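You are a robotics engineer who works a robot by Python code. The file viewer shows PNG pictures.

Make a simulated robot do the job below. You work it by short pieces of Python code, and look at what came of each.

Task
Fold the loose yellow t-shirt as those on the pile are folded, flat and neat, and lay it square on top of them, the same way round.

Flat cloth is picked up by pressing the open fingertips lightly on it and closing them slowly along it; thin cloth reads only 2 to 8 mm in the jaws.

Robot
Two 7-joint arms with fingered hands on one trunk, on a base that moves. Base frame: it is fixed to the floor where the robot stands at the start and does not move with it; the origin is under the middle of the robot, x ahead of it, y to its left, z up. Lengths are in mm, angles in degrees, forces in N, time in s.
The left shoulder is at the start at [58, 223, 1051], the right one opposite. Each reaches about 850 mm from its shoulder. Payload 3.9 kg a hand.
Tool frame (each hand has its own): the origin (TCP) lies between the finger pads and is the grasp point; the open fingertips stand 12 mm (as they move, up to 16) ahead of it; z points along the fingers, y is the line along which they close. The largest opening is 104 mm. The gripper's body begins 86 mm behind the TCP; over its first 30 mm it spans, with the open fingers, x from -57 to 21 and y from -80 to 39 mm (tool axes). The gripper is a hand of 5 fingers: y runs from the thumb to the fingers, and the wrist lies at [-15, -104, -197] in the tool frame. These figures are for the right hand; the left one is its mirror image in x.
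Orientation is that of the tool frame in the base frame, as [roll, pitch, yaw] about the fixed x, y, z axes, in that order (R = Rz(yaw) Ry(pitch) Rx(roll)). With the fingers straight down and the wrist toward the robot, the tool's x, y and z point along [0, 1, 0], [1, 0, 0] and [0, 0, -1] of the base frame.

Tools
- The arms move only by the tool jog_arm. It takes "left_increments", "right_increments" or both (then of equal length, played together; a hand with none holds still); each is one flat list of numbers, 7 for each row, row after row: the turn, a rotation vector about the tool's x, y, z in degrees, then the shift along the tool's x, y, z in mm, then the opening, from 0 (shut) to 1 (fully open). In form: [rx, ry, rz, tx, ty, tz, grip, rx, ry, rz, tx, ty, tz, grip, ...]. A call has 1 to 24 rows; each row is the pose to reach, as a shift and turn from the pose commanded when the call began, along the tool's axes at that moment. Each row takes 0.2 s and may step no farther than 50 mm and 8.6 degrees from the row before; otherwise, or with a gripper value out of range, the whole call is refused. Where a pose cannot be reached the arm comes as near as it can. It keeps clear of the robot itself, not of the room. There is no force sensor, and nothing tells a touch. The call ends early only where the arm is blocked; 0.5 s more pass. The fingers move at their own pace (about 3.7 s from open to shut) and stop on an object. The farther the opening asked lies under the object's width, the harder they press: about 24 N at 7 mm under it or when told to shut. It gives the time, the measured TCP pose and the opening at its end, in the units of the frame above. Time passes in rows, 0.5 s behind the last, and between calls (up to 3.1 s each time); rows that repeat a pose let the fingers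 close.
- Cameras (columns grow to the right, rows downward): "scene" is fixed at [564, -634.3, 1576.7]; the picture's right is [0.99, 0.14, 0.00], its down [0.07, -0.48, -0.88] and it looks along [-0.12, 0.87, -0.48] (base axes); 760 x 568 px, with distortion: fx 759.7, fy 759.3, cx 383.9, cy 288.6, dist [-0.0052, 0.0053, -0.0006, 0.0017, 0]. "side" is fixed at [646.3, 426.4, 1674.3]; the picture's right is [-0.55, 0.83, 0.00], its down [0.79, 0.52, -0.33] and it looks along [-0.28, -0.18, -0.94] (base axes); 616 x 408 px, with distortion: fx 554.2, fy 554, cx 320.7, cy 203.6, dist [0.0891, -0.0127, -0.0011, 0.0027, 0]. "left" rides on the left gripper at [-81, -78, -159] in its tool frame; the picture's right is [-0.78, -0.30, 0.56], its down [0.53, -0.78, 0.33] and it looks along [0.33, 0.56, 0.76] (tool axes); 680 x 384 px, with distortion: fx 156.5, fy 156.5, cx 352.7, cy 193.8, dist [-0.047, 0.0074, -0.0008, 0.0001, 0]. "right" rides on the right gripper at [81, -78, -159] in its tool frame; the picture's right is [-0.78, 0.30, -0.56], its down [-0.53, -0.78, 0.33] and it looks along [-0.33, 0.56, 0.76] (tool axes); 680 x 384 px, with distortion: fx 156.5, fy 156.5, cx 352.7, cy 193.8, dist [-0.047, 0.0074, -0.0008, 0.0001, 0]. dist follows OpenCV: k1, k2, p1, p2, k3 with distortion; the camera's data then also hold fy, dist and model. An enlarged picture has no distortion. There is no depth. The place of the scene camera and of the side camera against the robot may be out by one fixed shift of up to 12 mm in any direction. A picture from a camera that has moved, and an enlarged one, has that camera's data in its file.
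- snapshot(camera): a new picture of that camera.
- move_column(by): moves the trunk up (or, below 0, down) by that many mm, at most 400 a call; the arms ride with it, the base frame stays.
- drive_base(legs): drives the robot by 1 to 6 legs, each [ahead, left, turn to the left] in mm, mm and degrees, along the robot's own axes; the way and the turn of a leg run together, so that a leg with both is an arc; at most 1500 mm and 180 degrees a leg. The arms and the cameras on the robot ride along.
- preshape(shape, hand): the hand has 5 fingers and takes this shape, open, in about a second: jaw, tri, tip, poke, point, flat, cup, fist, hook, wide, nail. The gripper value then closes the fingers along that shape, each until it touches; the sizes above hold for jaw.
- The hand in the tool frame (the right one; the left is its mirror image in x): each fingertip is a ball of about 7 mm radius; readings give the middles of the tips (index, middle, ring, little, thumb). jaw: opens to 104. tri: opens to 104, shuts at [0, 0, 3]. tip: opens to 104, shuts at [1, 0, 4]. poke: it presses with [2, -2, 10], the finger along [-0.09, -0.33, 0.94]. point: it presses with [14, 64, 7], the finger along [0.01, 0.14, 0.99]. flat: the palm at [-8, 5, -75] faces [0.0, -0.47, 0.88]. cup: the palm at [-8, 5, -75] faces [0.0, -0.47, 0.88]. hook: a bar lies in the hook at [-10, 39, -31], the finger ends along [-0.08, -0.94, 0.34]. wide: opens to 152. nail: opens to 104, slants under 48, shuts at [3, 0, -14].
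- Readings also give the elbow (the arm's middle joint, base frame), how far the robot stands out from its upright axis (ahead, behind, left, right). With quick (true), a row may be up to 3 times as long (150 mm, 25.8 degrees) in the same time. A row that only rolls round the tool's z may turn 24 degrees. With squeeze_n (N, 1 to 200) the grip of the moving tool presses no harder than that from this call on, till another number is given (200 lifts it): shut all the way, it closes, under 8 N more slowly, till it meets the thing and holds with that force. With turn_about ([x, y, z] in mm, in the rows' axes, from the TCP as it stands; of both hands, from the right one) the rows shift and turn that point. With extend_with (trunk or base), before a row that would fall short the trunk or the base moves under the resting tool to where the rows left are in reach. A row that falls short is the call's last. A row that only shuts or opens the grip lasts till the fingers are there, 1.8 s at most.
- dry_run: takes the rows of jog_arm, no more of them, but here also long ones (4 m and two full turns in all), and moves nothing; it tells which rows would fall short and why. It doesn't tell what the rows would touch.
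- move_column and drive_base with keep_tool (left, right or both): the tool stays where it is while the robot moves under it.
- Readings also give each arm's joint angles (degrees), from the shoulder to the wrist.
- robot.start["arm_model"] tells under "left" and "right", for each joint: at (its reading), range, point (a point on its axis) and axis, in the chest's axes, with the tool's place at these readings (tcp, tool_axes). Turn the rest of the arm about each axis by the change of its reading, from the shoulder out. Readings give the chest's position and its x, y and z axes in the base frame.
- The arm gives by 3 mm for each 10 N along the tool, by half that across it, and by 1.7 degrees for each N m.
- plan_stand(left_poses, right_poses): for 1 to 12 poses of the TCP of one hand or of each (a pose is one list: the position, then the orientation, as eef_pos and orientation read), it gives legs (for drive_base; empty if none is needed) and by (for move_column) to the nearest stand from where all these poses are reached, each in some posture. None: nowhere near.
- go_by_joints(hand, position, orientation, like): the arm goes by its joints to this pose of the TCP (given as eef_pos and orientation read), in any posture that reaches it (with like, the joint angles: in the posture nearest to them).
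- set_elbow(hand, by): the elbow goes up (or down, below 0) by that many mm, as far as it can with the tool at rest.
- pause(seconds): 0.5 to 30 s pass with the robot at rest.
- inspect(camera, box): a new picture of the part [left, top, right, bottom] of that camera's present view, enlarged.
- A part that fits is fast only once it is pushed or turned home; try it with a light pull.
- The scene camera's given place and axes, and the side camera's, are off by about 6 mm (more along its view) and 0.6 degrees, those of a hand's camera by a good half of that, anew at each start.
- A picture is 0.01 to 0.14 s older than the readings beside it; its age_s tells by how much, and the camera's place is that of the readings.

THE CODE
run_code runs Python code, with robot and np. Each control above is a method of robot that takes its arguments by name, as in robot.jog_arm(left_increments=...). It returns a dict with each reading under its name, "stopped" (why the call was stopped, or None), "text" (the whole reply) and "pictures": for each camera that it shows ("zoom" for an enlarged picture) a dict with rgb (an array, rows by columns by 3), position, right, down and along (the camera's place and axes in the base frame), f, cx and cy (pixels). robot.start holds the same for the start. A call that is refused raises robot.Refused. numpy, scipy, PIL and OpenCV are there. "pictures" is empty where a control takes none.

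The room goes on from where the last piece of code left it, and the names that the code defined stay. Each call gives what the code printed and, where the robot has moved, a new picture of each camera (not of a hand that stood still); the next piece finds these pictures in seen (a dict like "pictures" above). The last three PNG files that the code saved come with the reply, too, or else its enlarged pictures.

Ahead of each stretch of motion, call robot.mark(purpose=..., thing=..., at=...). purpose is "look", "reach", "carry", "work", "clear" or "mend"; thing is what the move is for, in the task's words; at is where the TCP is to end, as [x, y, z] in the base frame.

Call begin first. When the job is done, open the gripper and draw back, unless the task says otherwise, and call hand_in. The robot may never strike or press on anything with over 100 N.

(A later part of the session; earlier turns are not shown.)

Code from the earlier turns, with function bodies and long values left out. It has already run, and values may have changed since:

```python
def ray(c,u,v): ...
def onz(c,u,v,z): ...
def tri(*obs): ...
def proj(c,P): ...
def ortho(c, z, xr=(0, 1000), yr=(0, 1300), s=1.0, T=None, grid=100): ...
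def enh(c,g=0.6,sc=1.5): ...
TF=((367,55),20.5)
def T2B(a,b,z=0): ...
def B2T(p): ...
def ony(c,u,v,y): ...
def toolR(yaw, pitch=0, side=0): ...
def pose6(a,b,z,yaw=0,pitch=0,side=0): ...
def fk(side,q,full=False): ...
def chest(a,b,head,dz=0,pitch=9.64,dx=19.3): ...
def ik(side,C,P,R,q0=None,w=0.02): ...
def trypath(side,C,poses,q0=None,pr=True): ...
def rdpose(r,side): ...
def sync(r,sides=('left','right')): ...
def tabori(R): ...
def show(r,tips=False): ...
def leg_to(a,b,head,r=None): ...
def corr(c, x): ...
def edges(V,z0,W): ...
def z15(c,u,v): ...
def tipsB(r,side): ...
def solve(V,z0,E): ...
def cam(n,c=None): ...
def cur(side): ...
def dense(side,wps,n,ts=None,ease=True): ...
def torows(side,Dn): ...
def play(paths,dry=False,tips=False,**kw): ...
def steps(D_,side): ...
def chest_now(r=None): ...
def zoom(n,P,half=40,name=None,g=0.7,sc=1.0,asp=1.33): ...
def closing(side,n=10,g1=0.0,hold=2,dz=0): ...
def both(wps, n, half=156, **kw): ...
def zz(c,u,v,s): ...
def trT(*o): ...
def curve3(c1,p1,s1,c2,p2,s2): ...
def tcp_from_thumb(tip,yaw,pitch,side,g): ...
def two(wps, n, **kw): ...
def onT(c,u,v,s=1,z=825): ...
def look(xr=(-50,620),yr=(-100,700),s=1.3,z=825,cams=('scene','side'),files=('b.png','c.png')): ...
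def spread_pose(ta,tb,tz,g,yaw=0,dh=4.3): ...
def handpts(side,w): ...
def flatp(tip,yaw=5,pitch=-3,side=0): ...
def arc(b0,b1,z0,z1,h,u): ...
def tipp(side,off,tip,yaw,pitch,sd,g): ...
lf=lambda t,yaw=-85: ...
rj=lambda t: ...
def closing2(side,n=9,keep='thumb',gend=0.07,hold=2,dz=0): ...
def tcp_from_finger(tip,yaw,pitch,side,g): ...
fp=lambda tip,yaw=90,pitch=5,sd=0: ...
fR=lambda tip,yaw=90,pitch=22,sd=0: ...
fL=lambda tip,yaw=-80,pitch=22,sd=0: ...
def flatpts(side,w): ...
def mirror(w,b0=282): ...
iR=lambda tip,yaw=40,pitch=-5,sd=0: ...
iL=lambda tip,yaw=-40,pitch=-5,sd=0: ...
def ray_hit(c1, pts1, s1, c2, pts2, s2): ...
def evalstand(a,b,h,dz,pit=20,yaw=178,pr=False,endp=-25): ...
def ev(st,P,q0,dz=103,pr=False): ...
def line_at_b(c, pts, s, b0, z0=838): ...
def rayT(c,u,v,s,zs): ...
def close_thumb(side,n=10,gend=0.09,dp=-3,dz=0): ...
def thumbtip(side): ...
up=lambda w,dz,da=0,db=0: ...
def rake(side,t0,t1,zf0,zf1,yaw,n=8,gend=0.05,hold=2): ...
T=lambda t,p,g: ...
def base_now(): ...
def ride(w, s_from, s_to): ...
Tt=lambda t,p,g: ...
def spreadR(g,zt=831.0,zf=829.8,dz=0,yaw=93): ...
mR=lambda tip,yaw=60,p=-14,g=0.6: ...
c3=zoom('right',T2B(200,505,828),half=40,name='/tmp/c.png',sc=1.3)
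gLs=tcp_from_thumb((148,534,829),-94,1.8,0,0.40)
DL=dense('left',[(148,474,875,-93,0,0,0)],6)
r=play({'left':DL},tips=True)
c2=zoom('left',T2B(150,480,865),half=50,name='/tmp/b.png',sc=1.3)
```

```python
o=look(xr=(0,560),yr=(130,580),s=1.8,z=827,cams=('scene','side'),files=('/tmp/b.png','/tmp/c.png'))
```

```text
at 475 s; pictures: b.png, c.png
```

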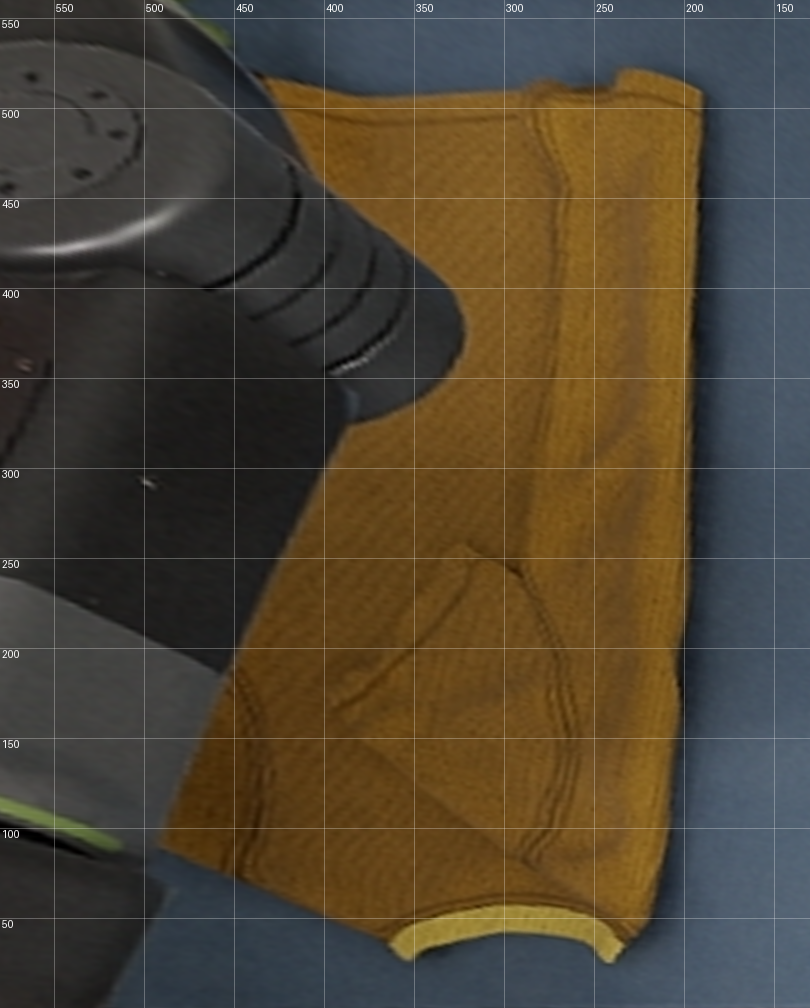

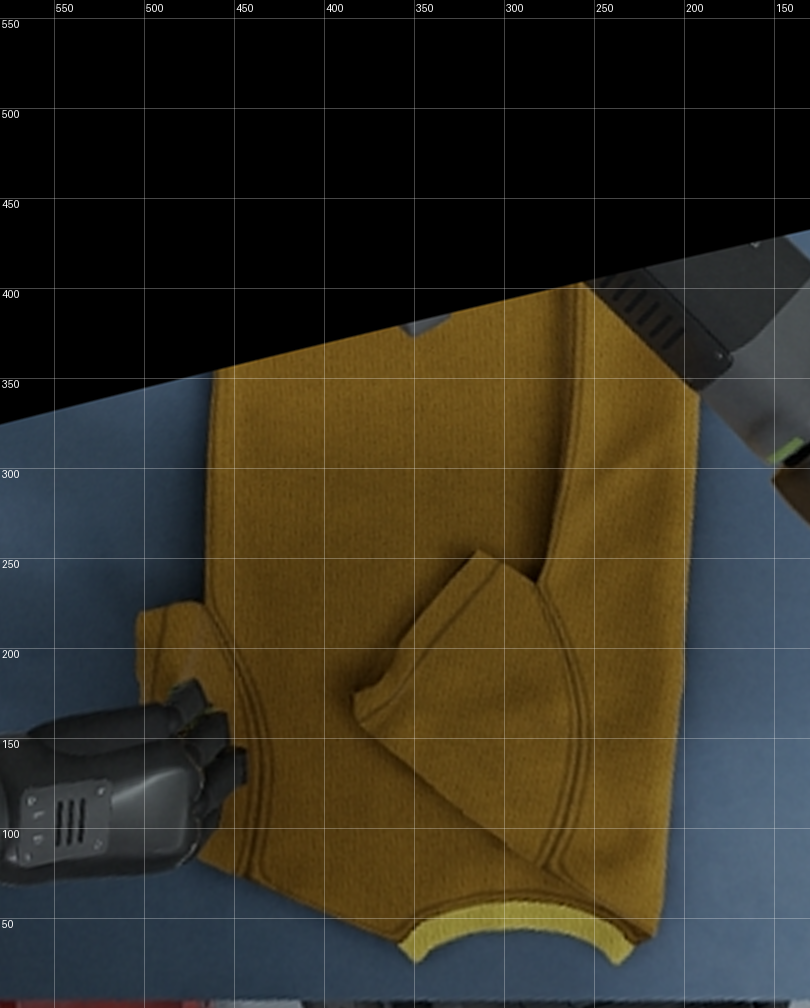

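```python
DL=dense('left',[(149,432,912,-91,-3,0,0),(150,388,924,-88,-7,0,0),(151,328,895,-83,-12,0,0),(151,280,850,-78,-15,0,0)],17,ts=[3.5,7,12,17])
DR=dense('right',[(489,398,866,85,8,0,0),(489,378,872,86,14,0,0),(489,343,862,87,26,0,0),(488,317,843,88,35,0,0)],17,ts=[3.5,7,12,17])
print(steps(DR,'right'),steps(DL,'left'))
r=play({'left':DL,'right':DR},tips=True)
o=look(xr=(0,560),yr=(130,480),s=1.8,z=828,cams=('scene','side','left'),files=('/tmp/a.png','/tmp/b.png','/tmp/c.png'))
```

```text
(np.float64(9.7), np.float64(3.2)) (np.float64(17.6), np.float64(1.8))
t 479.0 stopped None base [-156.  298.] 21.9 chest [-167.  291. 1161.] pitch 3.0
  left [150.8 280.2 849.8] [-78.1 -14.9   0. ] w 5.3 dev [-0.3  0.2 -0.2] q [ 80.   2. -95. 104.  75. -66.   2.] elb [  81.  627. 1082.]
    tips [[-7.5, 11.1, 4.3], [11.4, 9.5, 2.9], [27.7, 5.1, 1.2], [42.3, 6.7, -12.6], [-2.0, -4.4, 0.4]]
  right [487.2 316.9 843.1] [88.2 35.1 -0.1] w 7.0 dev [-0.7 -0.3  0.1] q [ 51.  38. -42.  53. 127. -62. -88.] elb [216.   5. 991.]
    tips [[7.2, 9.6, 3.9], [-9.9, 7.1, 2.0], [-27.9, 5.2, 0.3], [-43.1, 6.7, -11.7], [1.9, -2.9, -0.4]]
at 479 s; pictures: scene, right, left, side, a.png, b.png, c.png
```

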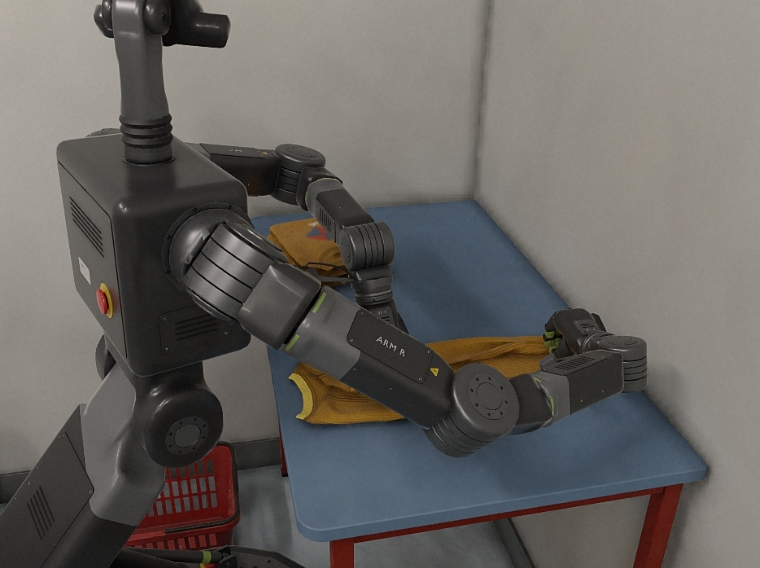

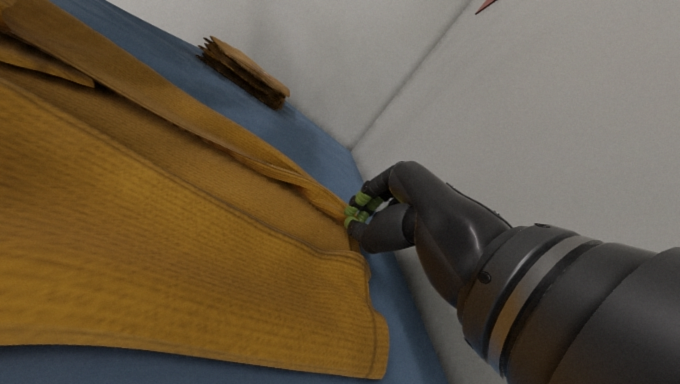

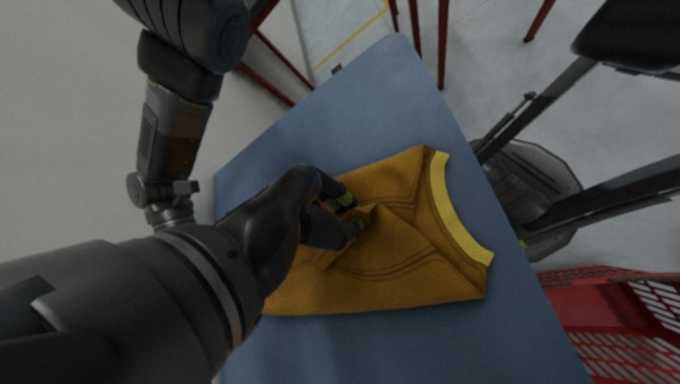

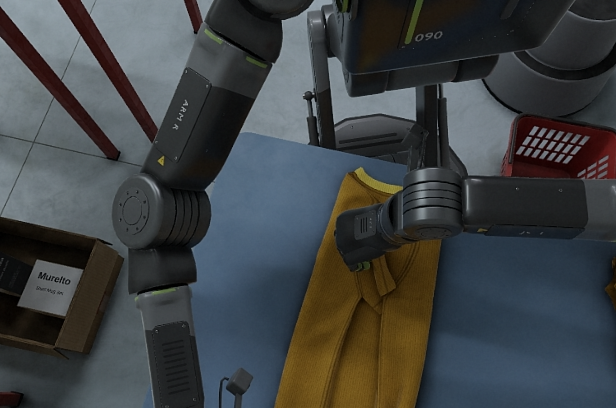

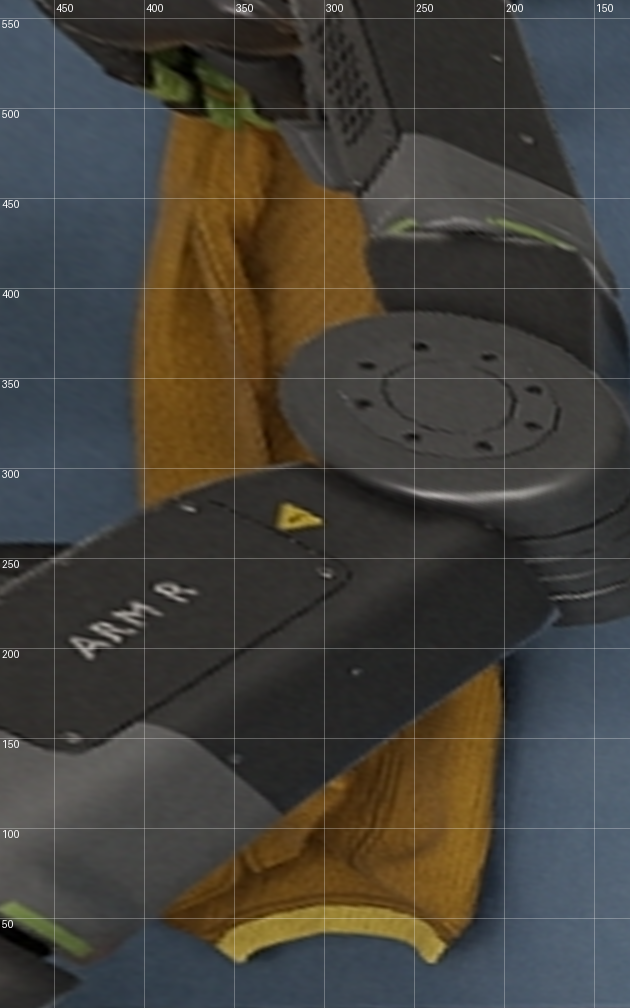

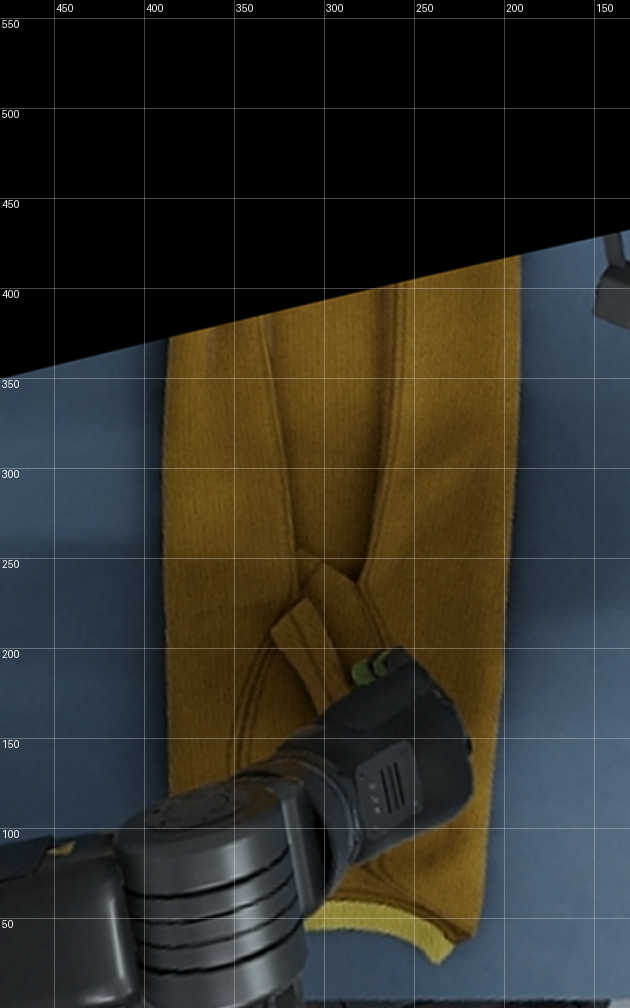

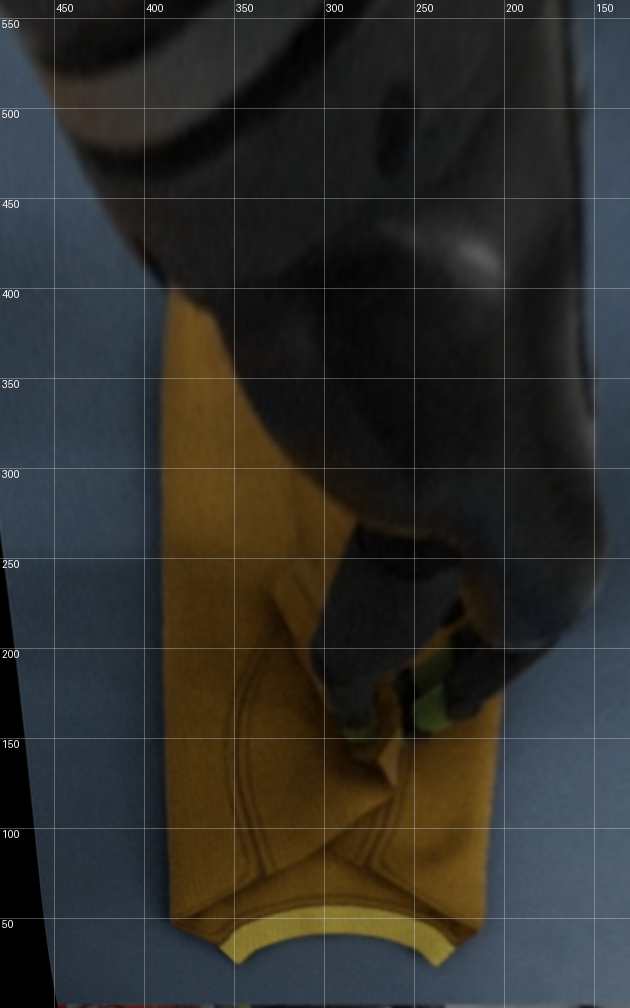

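```python
DL=dense('left',[(152,318,885,-80,-12,0,0),(154,345,897,-82,-10,0,0),(157,322,872,-79,-13,0,0),(158,297,851,-76,-15,0,0)],12,ts=[3,6,9,12])
r=play({'left':DL},tips=True)
o=look(xr=(0,420),yr=(150,450),s=2.4,z=828,cams=('left',),files=('/tmp/c.png',))
c1=zoom('right',T2B(430,340,835),half=70,name='/tmp/a.png',sc=1.3)
c2=zoom('scene',T2B(420,345,835),half=50,name='/tmp/b.png',sc=1.3)
```

```text
t 482.1 stopped None base [-156.  298.] 21.9 chest [-167.  291. 1161.] pitch 2.9
  left [157.6 297.1 851.4] [-76.  -14.7   0.1] w 5.3 dev [-0.4 -0.   0.4] q [ 80.   5. -94. 104.  75. -66.   2.] elb [  75.  643. 1084.]
    tips [[-7.5, 11.1, 4.3], [11.4, 9.5, 2.9], [27.7, 5.1, 1.2], [42.3, 6.7, -12.6], [-2.0, -4.4, 0.4]]
  right [487.2 317.8 843.2] [88.2 35.1 -0.1] w 7.0 dev [-1.   0.5  0.2] q [ 51.  37. -42.  52. 127. -62. -88.] elb [217.   5. 991.]
    tips [[7.2, 9.6, 3.9], [-9.9, 7.1, 2.0], [-27.9, 5.2, 0.3], [-43.1, 6.7, -11.7], [1.9, -2.9, -0.4]]
at 482 s; pictures: scene, left, side, c.png, a.png, b.png
```

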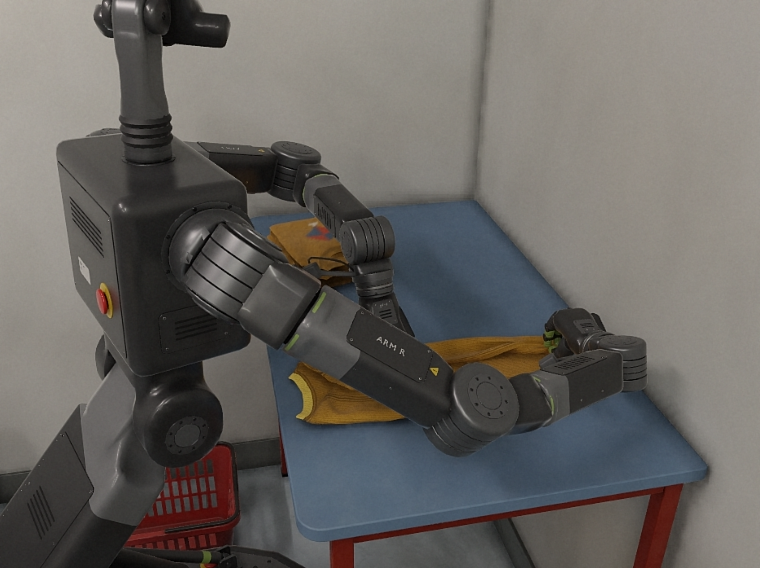

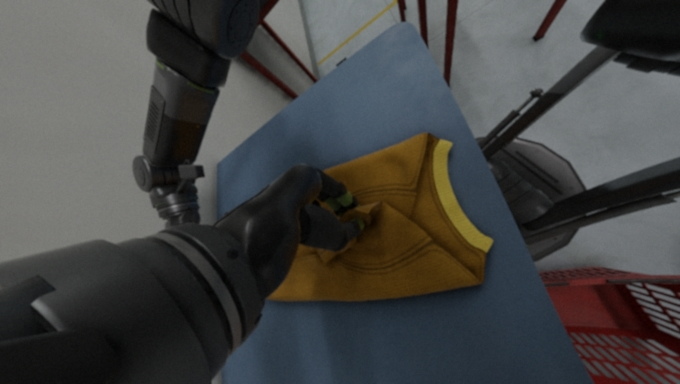

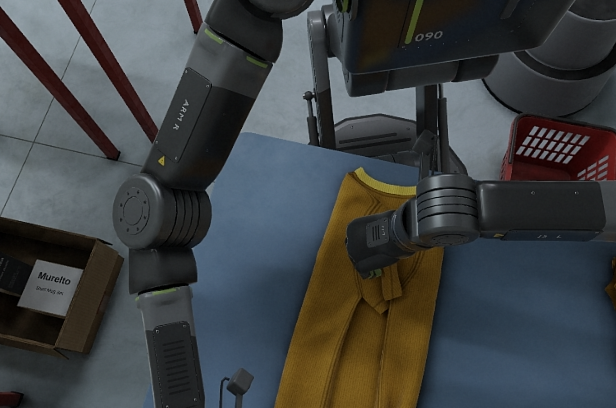

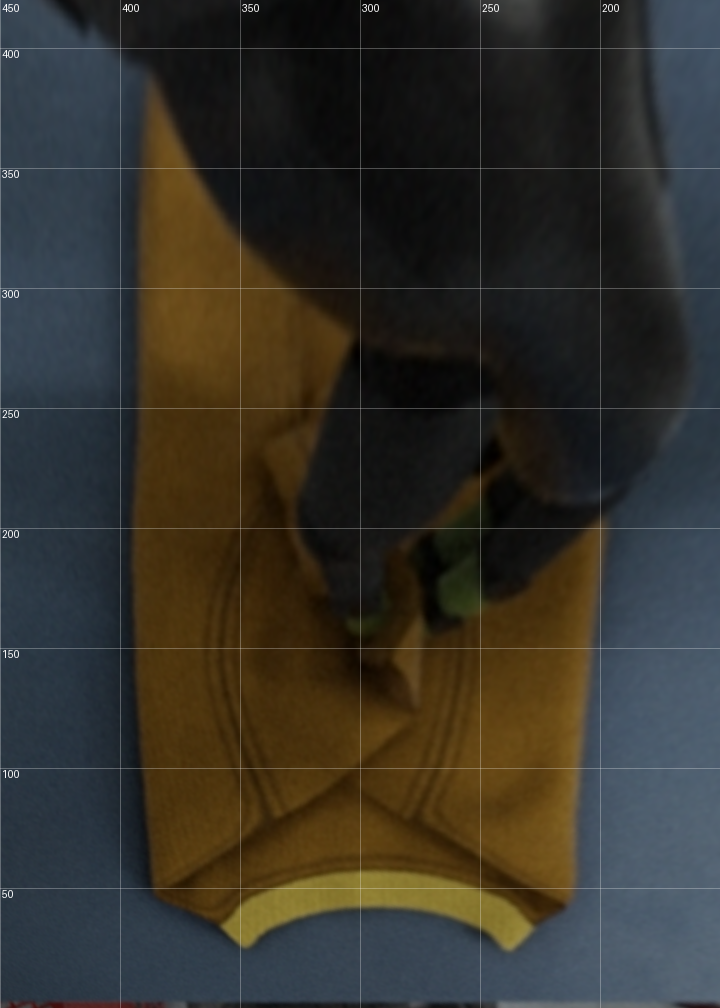

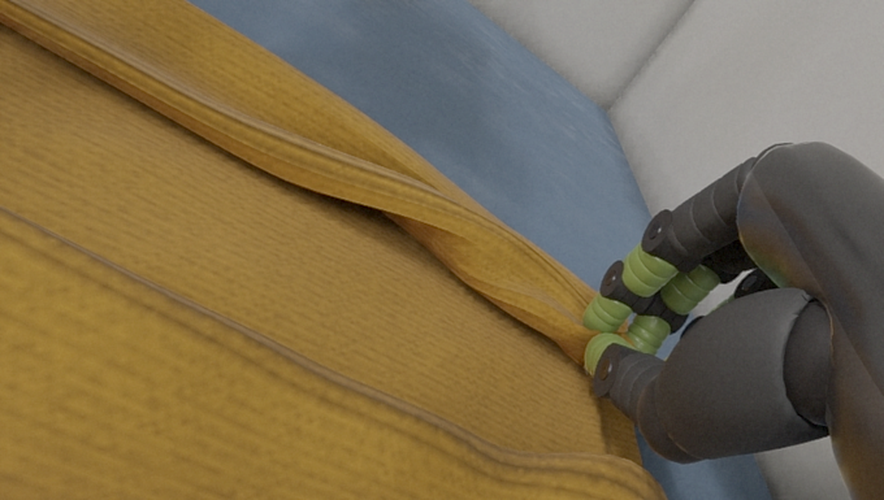

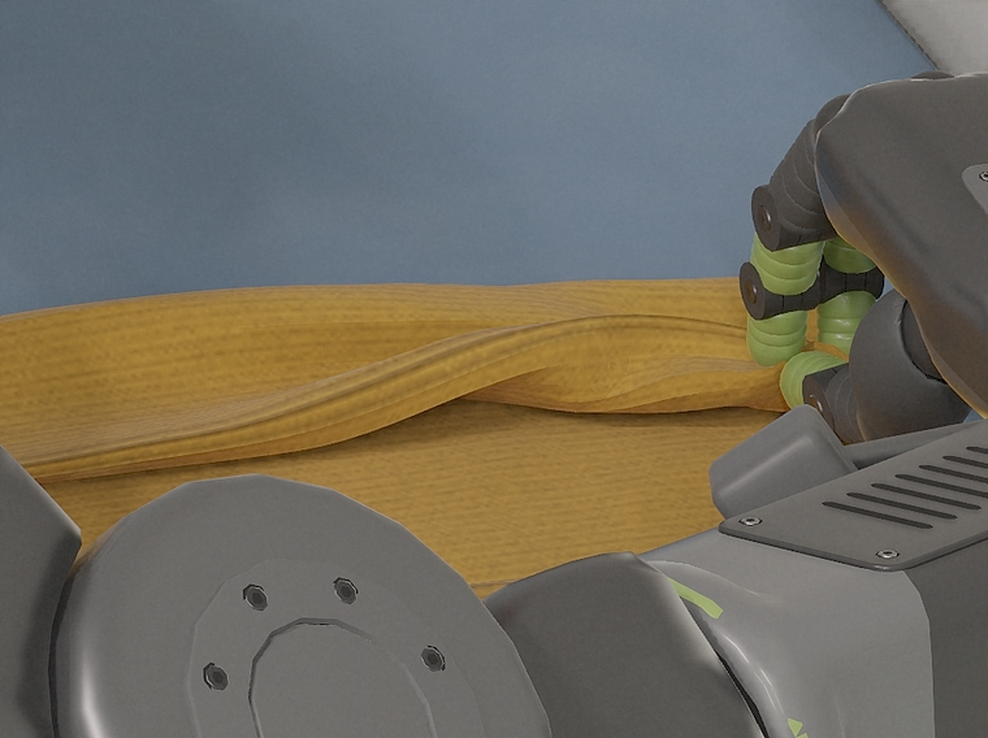

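```python
tL=thumbtip('left');tR=thumbtip('right')+[0,7,1];print(tL,tR)
wL=[tcp_from_thumb(tL+[0,0,2],-76,-8,0,0.2),tcp_from_thumb(tL+[-2,3,14],-74,-2,0,0.34),tcp_from_thumb(tL+[-10,25,35],-70,0,0,0.36),tcp_from_thumb(tL+[-22,50,50],-66,0,0,0.3)]
wR0=tcp_from_thumb(tR,88,35,0,0.05);wR0[6]=0
wR=[wR0,tcp_from_thumb(tR+[0,-1,1],88,35,0,0.16),tcp_from_thumb(tR+[0,-14,6],88,33,0,0.30),tcp_from_thumb(tR+[0,-20,35],86,15,0,0.36),tcp_from_thumb(tR+[-10,-10,55],84,0,0,0.42)]
DL=dense('left',wL,16,ts=[4,8,12,16],ease=False);DR=dense('right',wR,16,ts=[2,5,8,12,16],ease=False)
print(steps(DR,'right'),steps(DL,'left'))
robot.mark(purpose='clear',thing='left side of the yellow t-shirt',at=[float(x) for x in T2B(*wL[-1][:3])])
r=play({'left':DL,'right':DR},tips=True)
c1=zoom('right',T2B(470,320,835),half=75,name='/tmp/a.png',sc=1.3)
c2=zoom('left',T2B(170,295,835),half=60,name='/tmp/b.png',sc=1.3)
c3=zoom('side',T2B(180,300,835),half=50,sc=1.3)
ortho(c3,833,xr=(70,280),yr=(190,410),s=4,T=TF,grid=50).save('/tmp/c.png')
```

```text
[156.05956847 304.7826458  850.04336536] [487.84564263 319.57978329 837.24072059]
(np.float64(6.7), np.float64(5.6)) (np.float64(9.4), np.float64(1.8))
t 485.7 stopped None base [-156.  298.] 21.9 chest [-167.  292. 1160.] pitch 3.0
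  left [143.  334.  903.1] [-66.1  -0.   -0.1] w 30.2 dev [-0.5  0.1  0.1] q [ 78.  22. -87. 122.  70. -58.  12.] elb [  22.  724. 1080.]
    tips [[-6.6, 22.2, 3.3], [10.9, 23.7, 4.4], [28.0, 23.0, 0.4], [43.7, 25.6, -11.7], [0.1, -23.6, 2.3]]
  right [480.6 339.7 895.3] [84.   0.1  0. ] w 42.8 dev [-0.6  0.8  0.1] q [ 75.  38. -69.  66.  97. -64. -42.] elb [ 263.   26. 1084.]
    tips [[6.6, 28.3, 4.4], [-11.4, 28.6, 4.5], [-28.4, 29.3, -0.2], [-43.0, 31.1, -12.2], [0.5, -30.4, 2.9]]
at 486 s; pictures: scene, right, left, side, a.png, b.png, c.png
```

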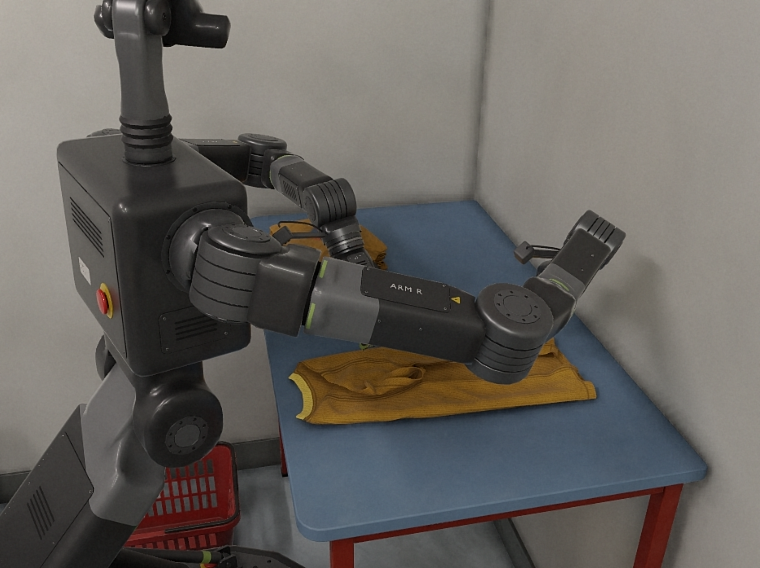

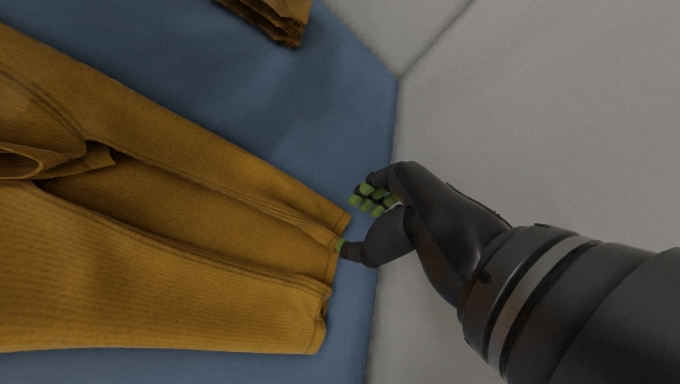

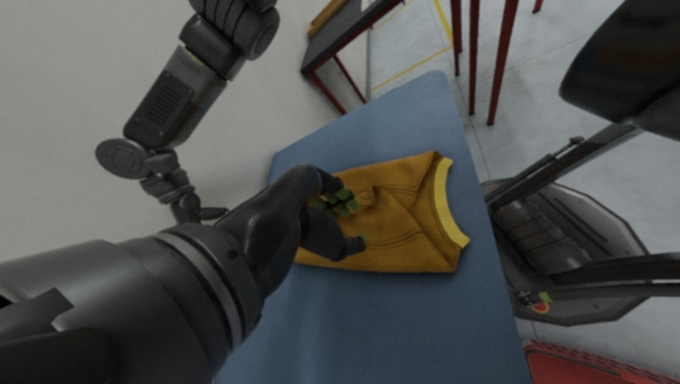

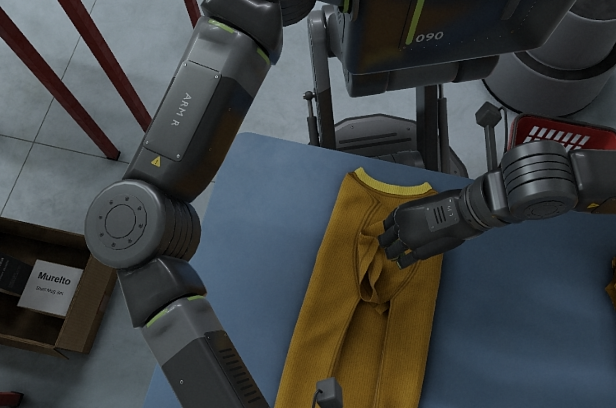

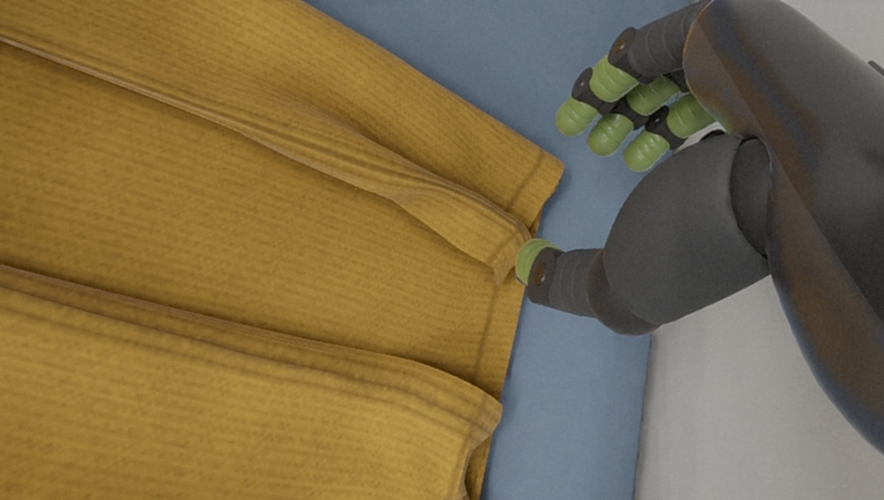

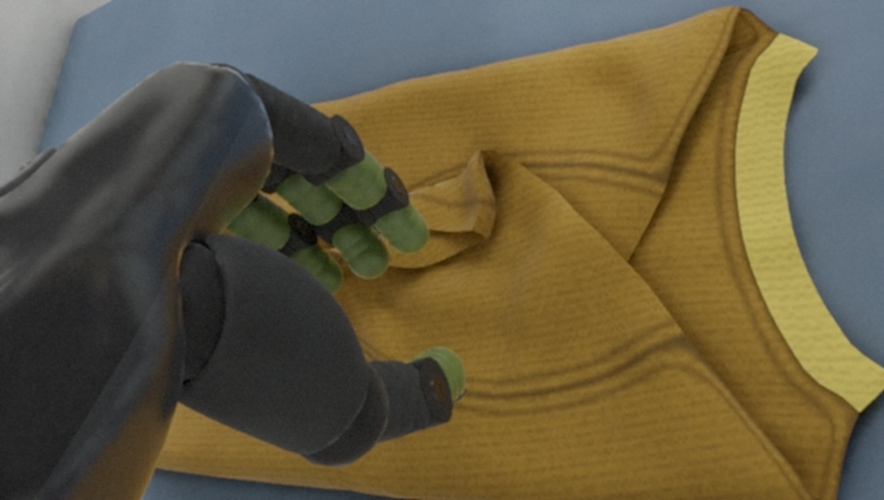

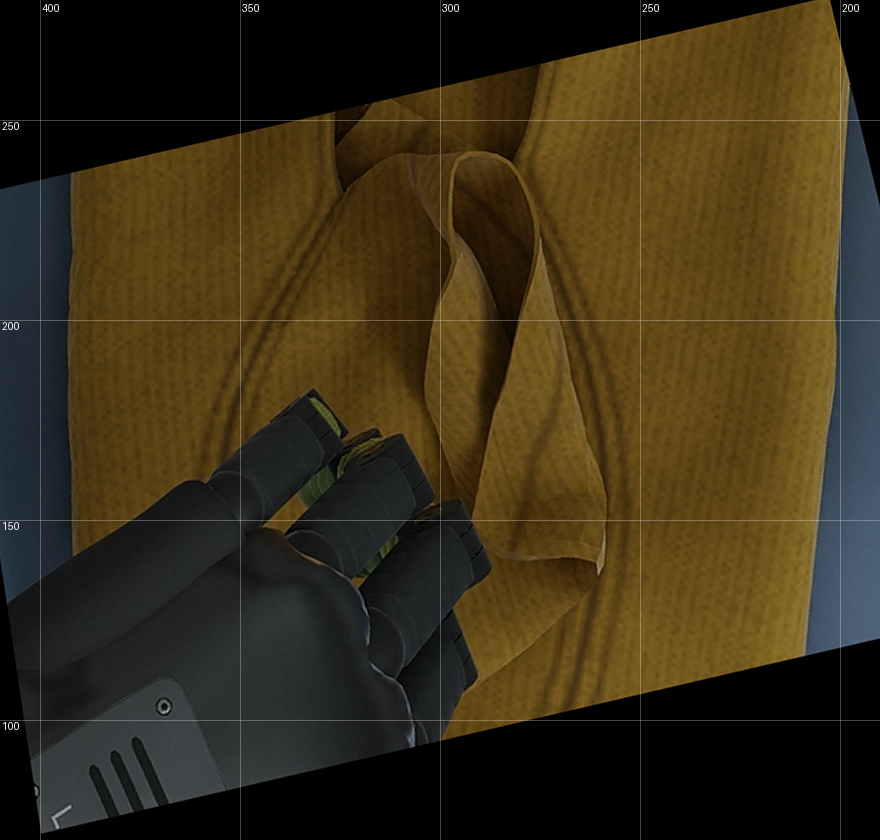

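```python
ortho(c1,830,xr=(340,540),yr=(170,410),s=4,T=TF,grid=50).save('/tmp/a.png')
c4=zoom('scene',T2B(470,280,835),half=50,name='/tmp/b.png',sc=1.3)
print(trT(zz(c2,478,238,1.3),zz(c3,*proj(c3,T2B(143,288,833))[0],1)))
```

```text
(array([147.6, 290.9, 843. ]), [3.7, 3.7])
at 486 s; pictures: a.png, b.png
```

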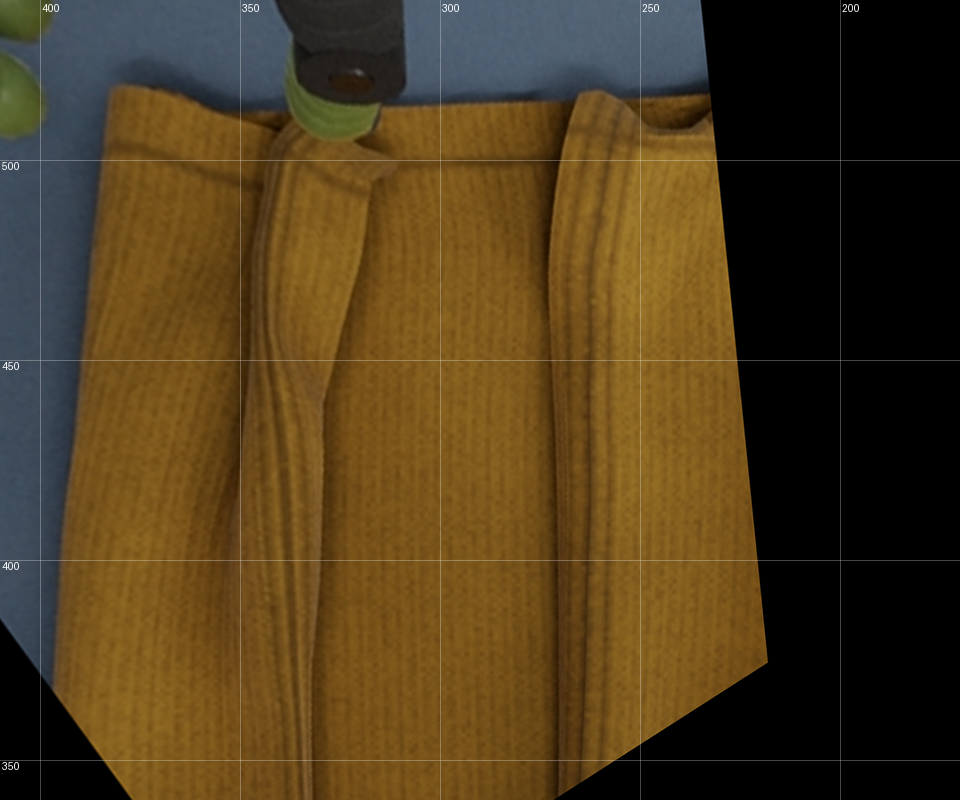

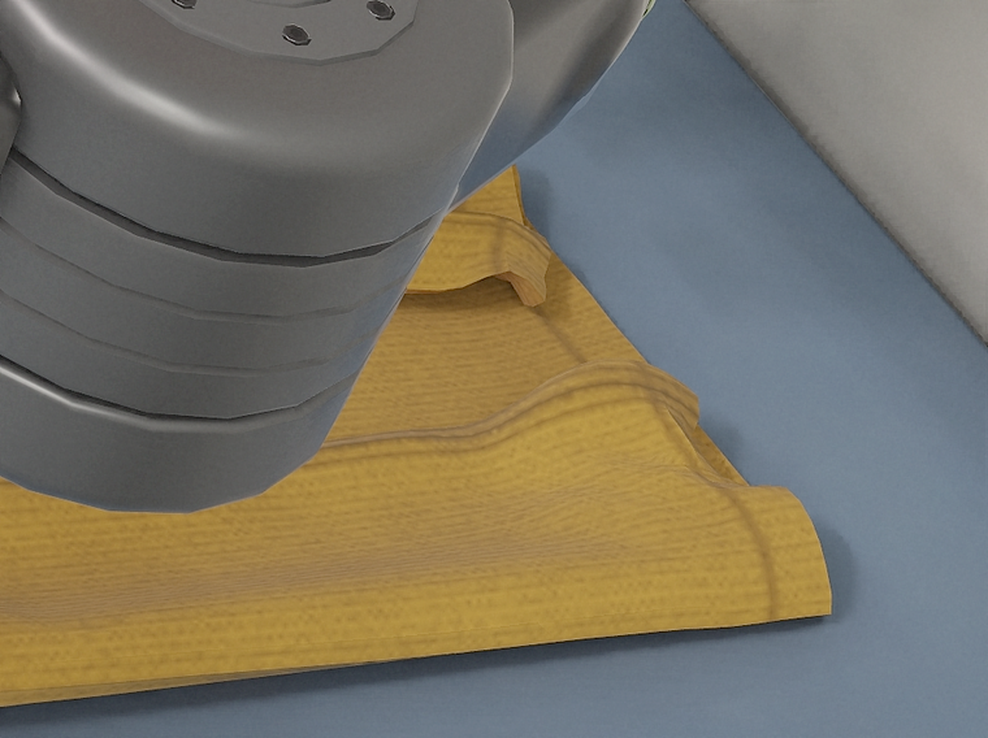

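```python
def pinF(tip,zt,g,yaw,dz=0):   # fingers pin at tip, thumb at height zt
    p=np.degrees(np.arcsin((tip[2]-zt+1.2)/(104*g+15)));return tcp_from_finger((tip[0],tip[1],tip[2]+dz),yaw,p,0,g)
def pinT(tip,zf,g,yaw,dz=0):   # thumb pins at tip, fingers at height zf
    p=np.degrees(np.arcsin((zf-tip[2]+1.2)/(104*g+15)));return tcp_from_thumb((tip[0],tip[1],tip[2]+dz),yaw,p,0,g)
fR_=(478,370,831.6);tL_=(150,342,833.0)
R0=pinF(fR_,837,0.07,86);L0=pinT(tL_,838.5,0.14,-80)
DR=dense('right',[up(R0,26),R0],10,ts=[6,10]);DL=dense('left',[up(L0,30),L0],10,ts=[6,10])
print(steps(DR,'right'),steps(DL,'left'))
robot.mark(purpose='work',thing='left sleeve and flap of the yellow t-shirt (smooth them)',at=[float(x) for x in T2B(*pinT(tL_,838,0.9,-80)[:3])])
r=play({'left':DL,'right':DR})
DR=np.array([pinF(fR_,z,g,86) for g,z in zip(np.linspace(0.07,0.68,18)[1:],np.linspace(837,835,18)[1:])]);DL=np.array([pinT(tL_,z,g,-80) for g,z in zip(np.linspace(0.14,0.9,18)[1:],np.linspace(838.5,837,18)[1:])])
DR=np.vstack([DR,[DR[-1]],[up(DR[-1],d) for d in (3,10,22,36,48)]]);DL=np.vstack([DL,[DL[-1]],[up(DL[-1],d) for d in (3,10,22,36,48)]])
r=play({'left':DL,'right':DR},tips=True)
c1=zoom('right',T2B(470,320,835),half=75,name='/tmp/a.png',sc=1.3)
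c2=zoom('left',T2B(170,280,835),half=70,name='/tmp/b.png',sc=1.3)
o=look(xr=(0,420),yr=(150,450),s=2.4,z=830,cams=('side',),files=('/tmp/c.png',))
```

```text
(np.float64(7.7), np.float64(2.5)) (np.float64(8.2), np.float64(4.4))
t 488.4 stopped None base [-156.  298.] 21.9 chest [-168.  292. 1160.] pitch 3.0
  left [152.4 329.1 840.5] [-80.1  13.3   0.1] w 14.8 dev [-0.2  0.5  1.2] q [ 66.  27. -88. 111.  84. -42. -27.] elb [ -17.  735. 1022.]
  right [476.5 361.1 837.9] [ 86.  -10.9   0.1] w 5.6 dev [-1.2  1.   0.6] q [ 76.  28. -74.  55.  91. -67. -42.] elb [ 269.   84. 1074.]
t 493.5 stopped None base [-156.  298.] 21.9 chest [-167.  291. 1160.] pitch 3.0
  left [159.3 288.6 886.6] [-80.    2.7   0. ] w 93.5 dev [-0.1 -0.2  0. ] q [ 76.  14. -88. 110.  79. -54.  -9.] elb [  45.  687. 1065.]
    tips [[-5.9, 54.0, 3.4], [11.3, 52.8, 4.8], [27.1, 53.9, 0.5], [43.5, 51.7, -15.8], [-0.3, -53.9, 2.5]]
  right [474.6 327.5 884.6] [86.  -1.4  0. ] w 70.6 dev [-0.5  0.   0.2] q [ 74.  39. -69.  67.  97. -65. -44.] elb [ 260.   20. 1080.]
    tips [[6.8, 43.2, 3.4], [-10.5, 42.8, 4.4], [-26.8, 42.2, -0.1], [-43.0, 45.1, -13.4], [0.0, -42.6, 2.9]]
at 494 s; pictures: scene, right, left, side, a.png, b.png, c.png
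```

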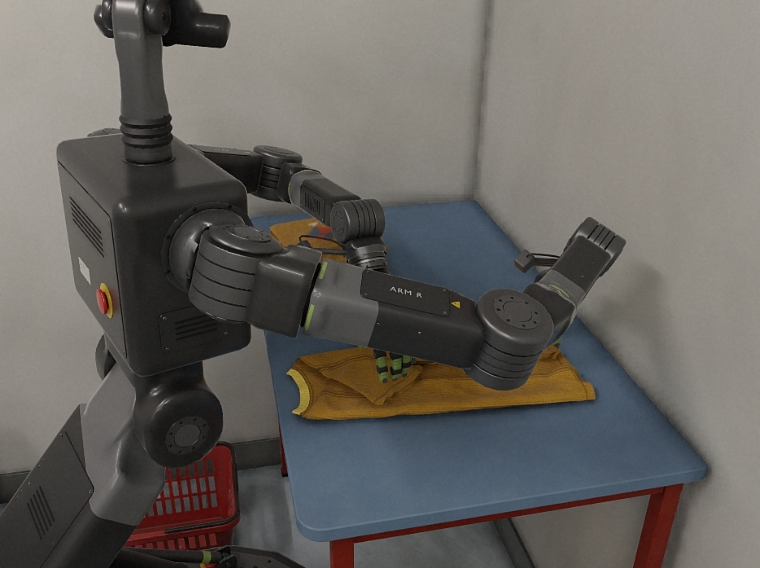

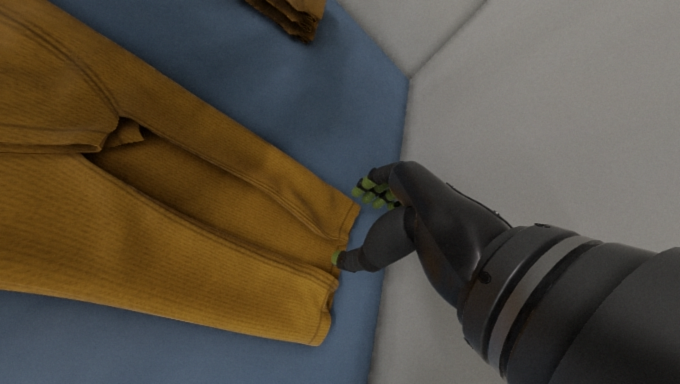

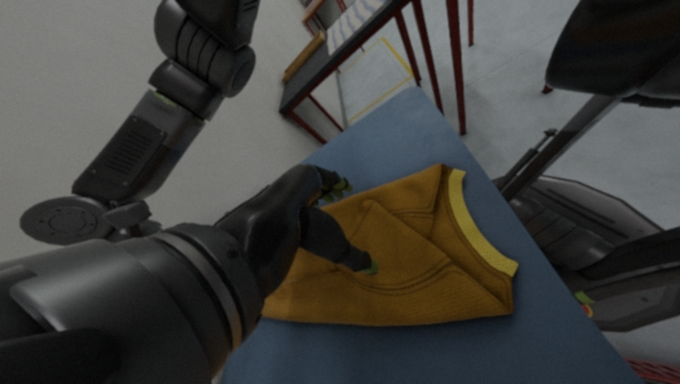

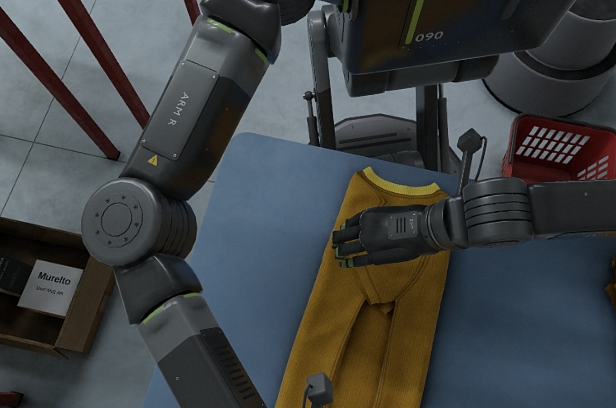

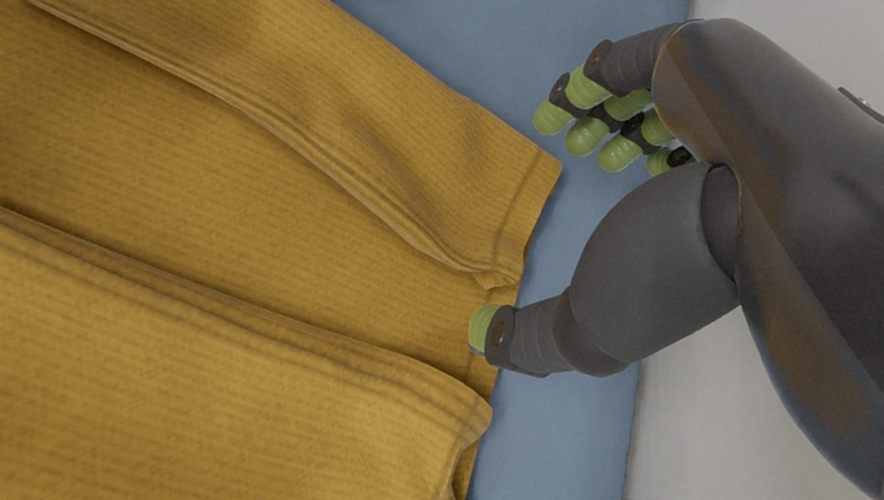

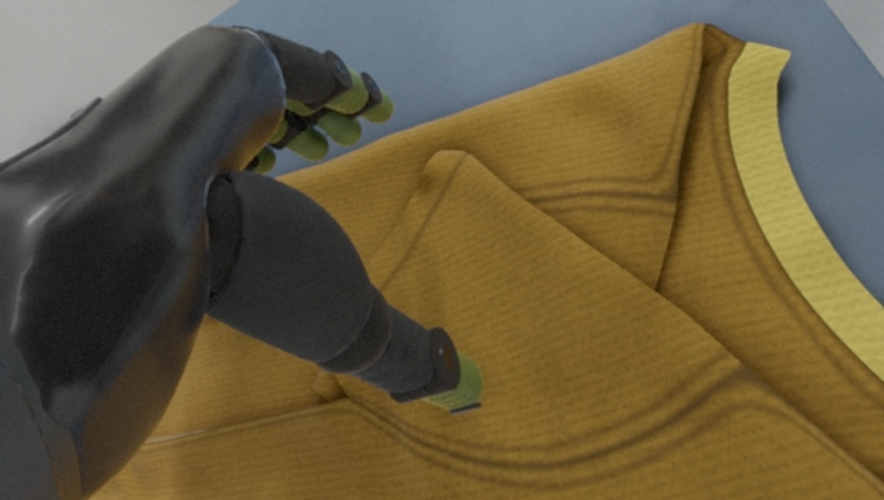

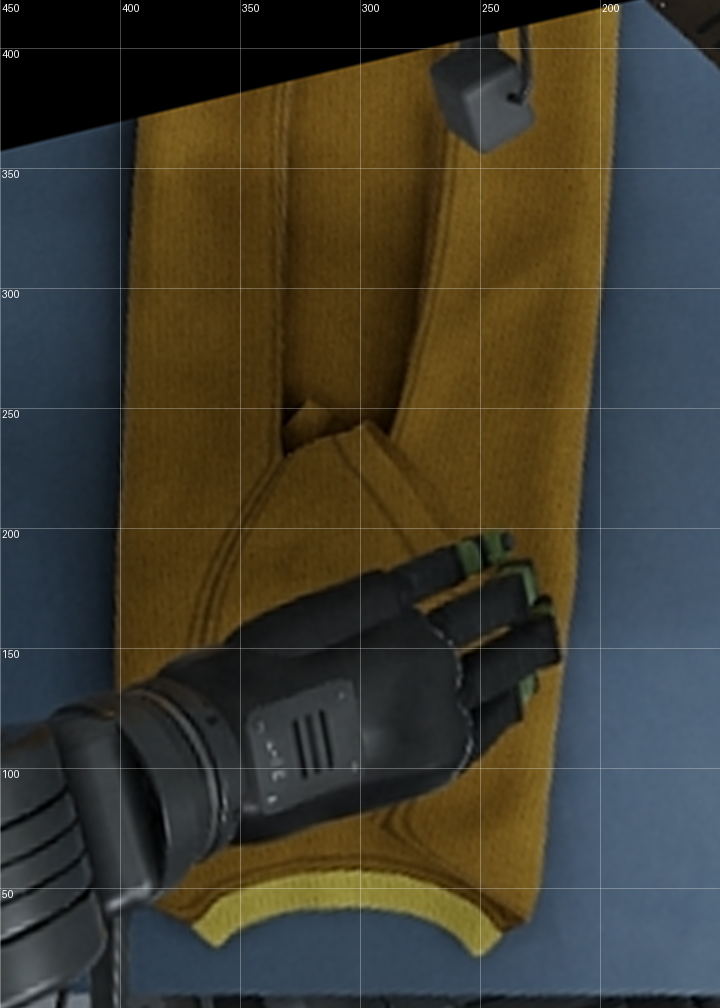

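```python
robot.mark(purpose='reach',thing='hem corners of the yellow t-shirt',at=[float(x) for x in T2B(490,212,836)])
r=robot.drive_base(legs=[leg_to(-191,305,-3.5)]);sync(r);show(r)
gR=tcp_from_thumb((468,208,832.4),10,-2,8,0.42);gL=tcp_from_thumb((468,362,832.4),-17,-2,-8,0.42)
print(handpts('right',gR));print(handpts('left',gL))
DR=dense('right',[up(gR,45,-4)],19);DL=dense('left',[[300,330,905,-55,0,-4,0.6],up(gL,45,-4)],19,ts=[10,19])
print(steps(DR,'right'),steps(DL,'left'))
r=play({'left':DL,'right':DR},dry=True)
```

```text
t 495.4 stopped None base [-188.  302.] -3.3 chest [-203.  304. 1160.] pitch 3.0
  left [ 90.2 161.5 886. ] [-1.055e+02  2.800e+00 -1.000e-01] w 93.5 dev [0. 0. 0.] q [ 76.  14. -88. 110.  79. -54.  -9.] elb [ 158.  570. 1065.]
  right [391.2  61.2 883.9] [60.5 -1.4  0.1] w 70.6 dev [0. 0. 0.] q [ 74.  39. -69.  67.  97. -65. -44.] elb [  64. -124. 1080.]
{'index': array([525., 224., 830.]), 'middle': array([528., 208., 828.]), 'ring': array([531., 190., 829.]), 'little': array([536., 175., 839.]), 'thumb': array([468., 208., 832.]), 'midDIP': array([543., 208., 841.]), 'litPIP': array([548., 168., 861.]), 'midPIP': array([550., 206., 869.]), 'thumbIP': array([460., 204., 853.]), 'thumbMP': array([456., 198., 885.]), 'cam': array([ 416.,  257., 1006.]), 'wrist': array([ 409.,  154., 1031.])}
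{'index': array([522., 339., 830.]), 'middle': array([527., 355., 828.]), 'ring': array([532., 372., 829.]), 'little': array([539., 387., 839.]), 'thumb': array([468., 362., 832.]), 'midDIP': array([543., 353., 841.]), 'litPIP': array([552., 392., 861.]), 'midPIP': array([550., 354., 869.]), 'thumbIP': array([461., 367., 853.]), 'thumbMP': array([457., 373., 885.]), 'cam': array([ 410.,  319., 1006.]), 'wrist': array([ 416.,  423., 1031.])}
(np.float64(12.1), np.float64(3.4)) (np.float64(31.2), np.float64(6.0))
every row is in reach
left fingertips at the last pose, as now bent (base frame): [[758.0, 555.0, 876.0], [755.0, 572.0, 873.0], [755.0, 588.0, 874.0], [755.0, 607.0, 890.0], [649.0, 555.0, 879.0]]
right fingertips at the last pose, as now bent (base frame): [[787.0, 455.0, 875.0], [796.0, 439.0, 873.0], [804.0, 425.0, 875.0], [815.0, 411.0, 885.0], [716.0, 405.0, 878.0]]
at 495 s; pictures: scene, right, left, side
```

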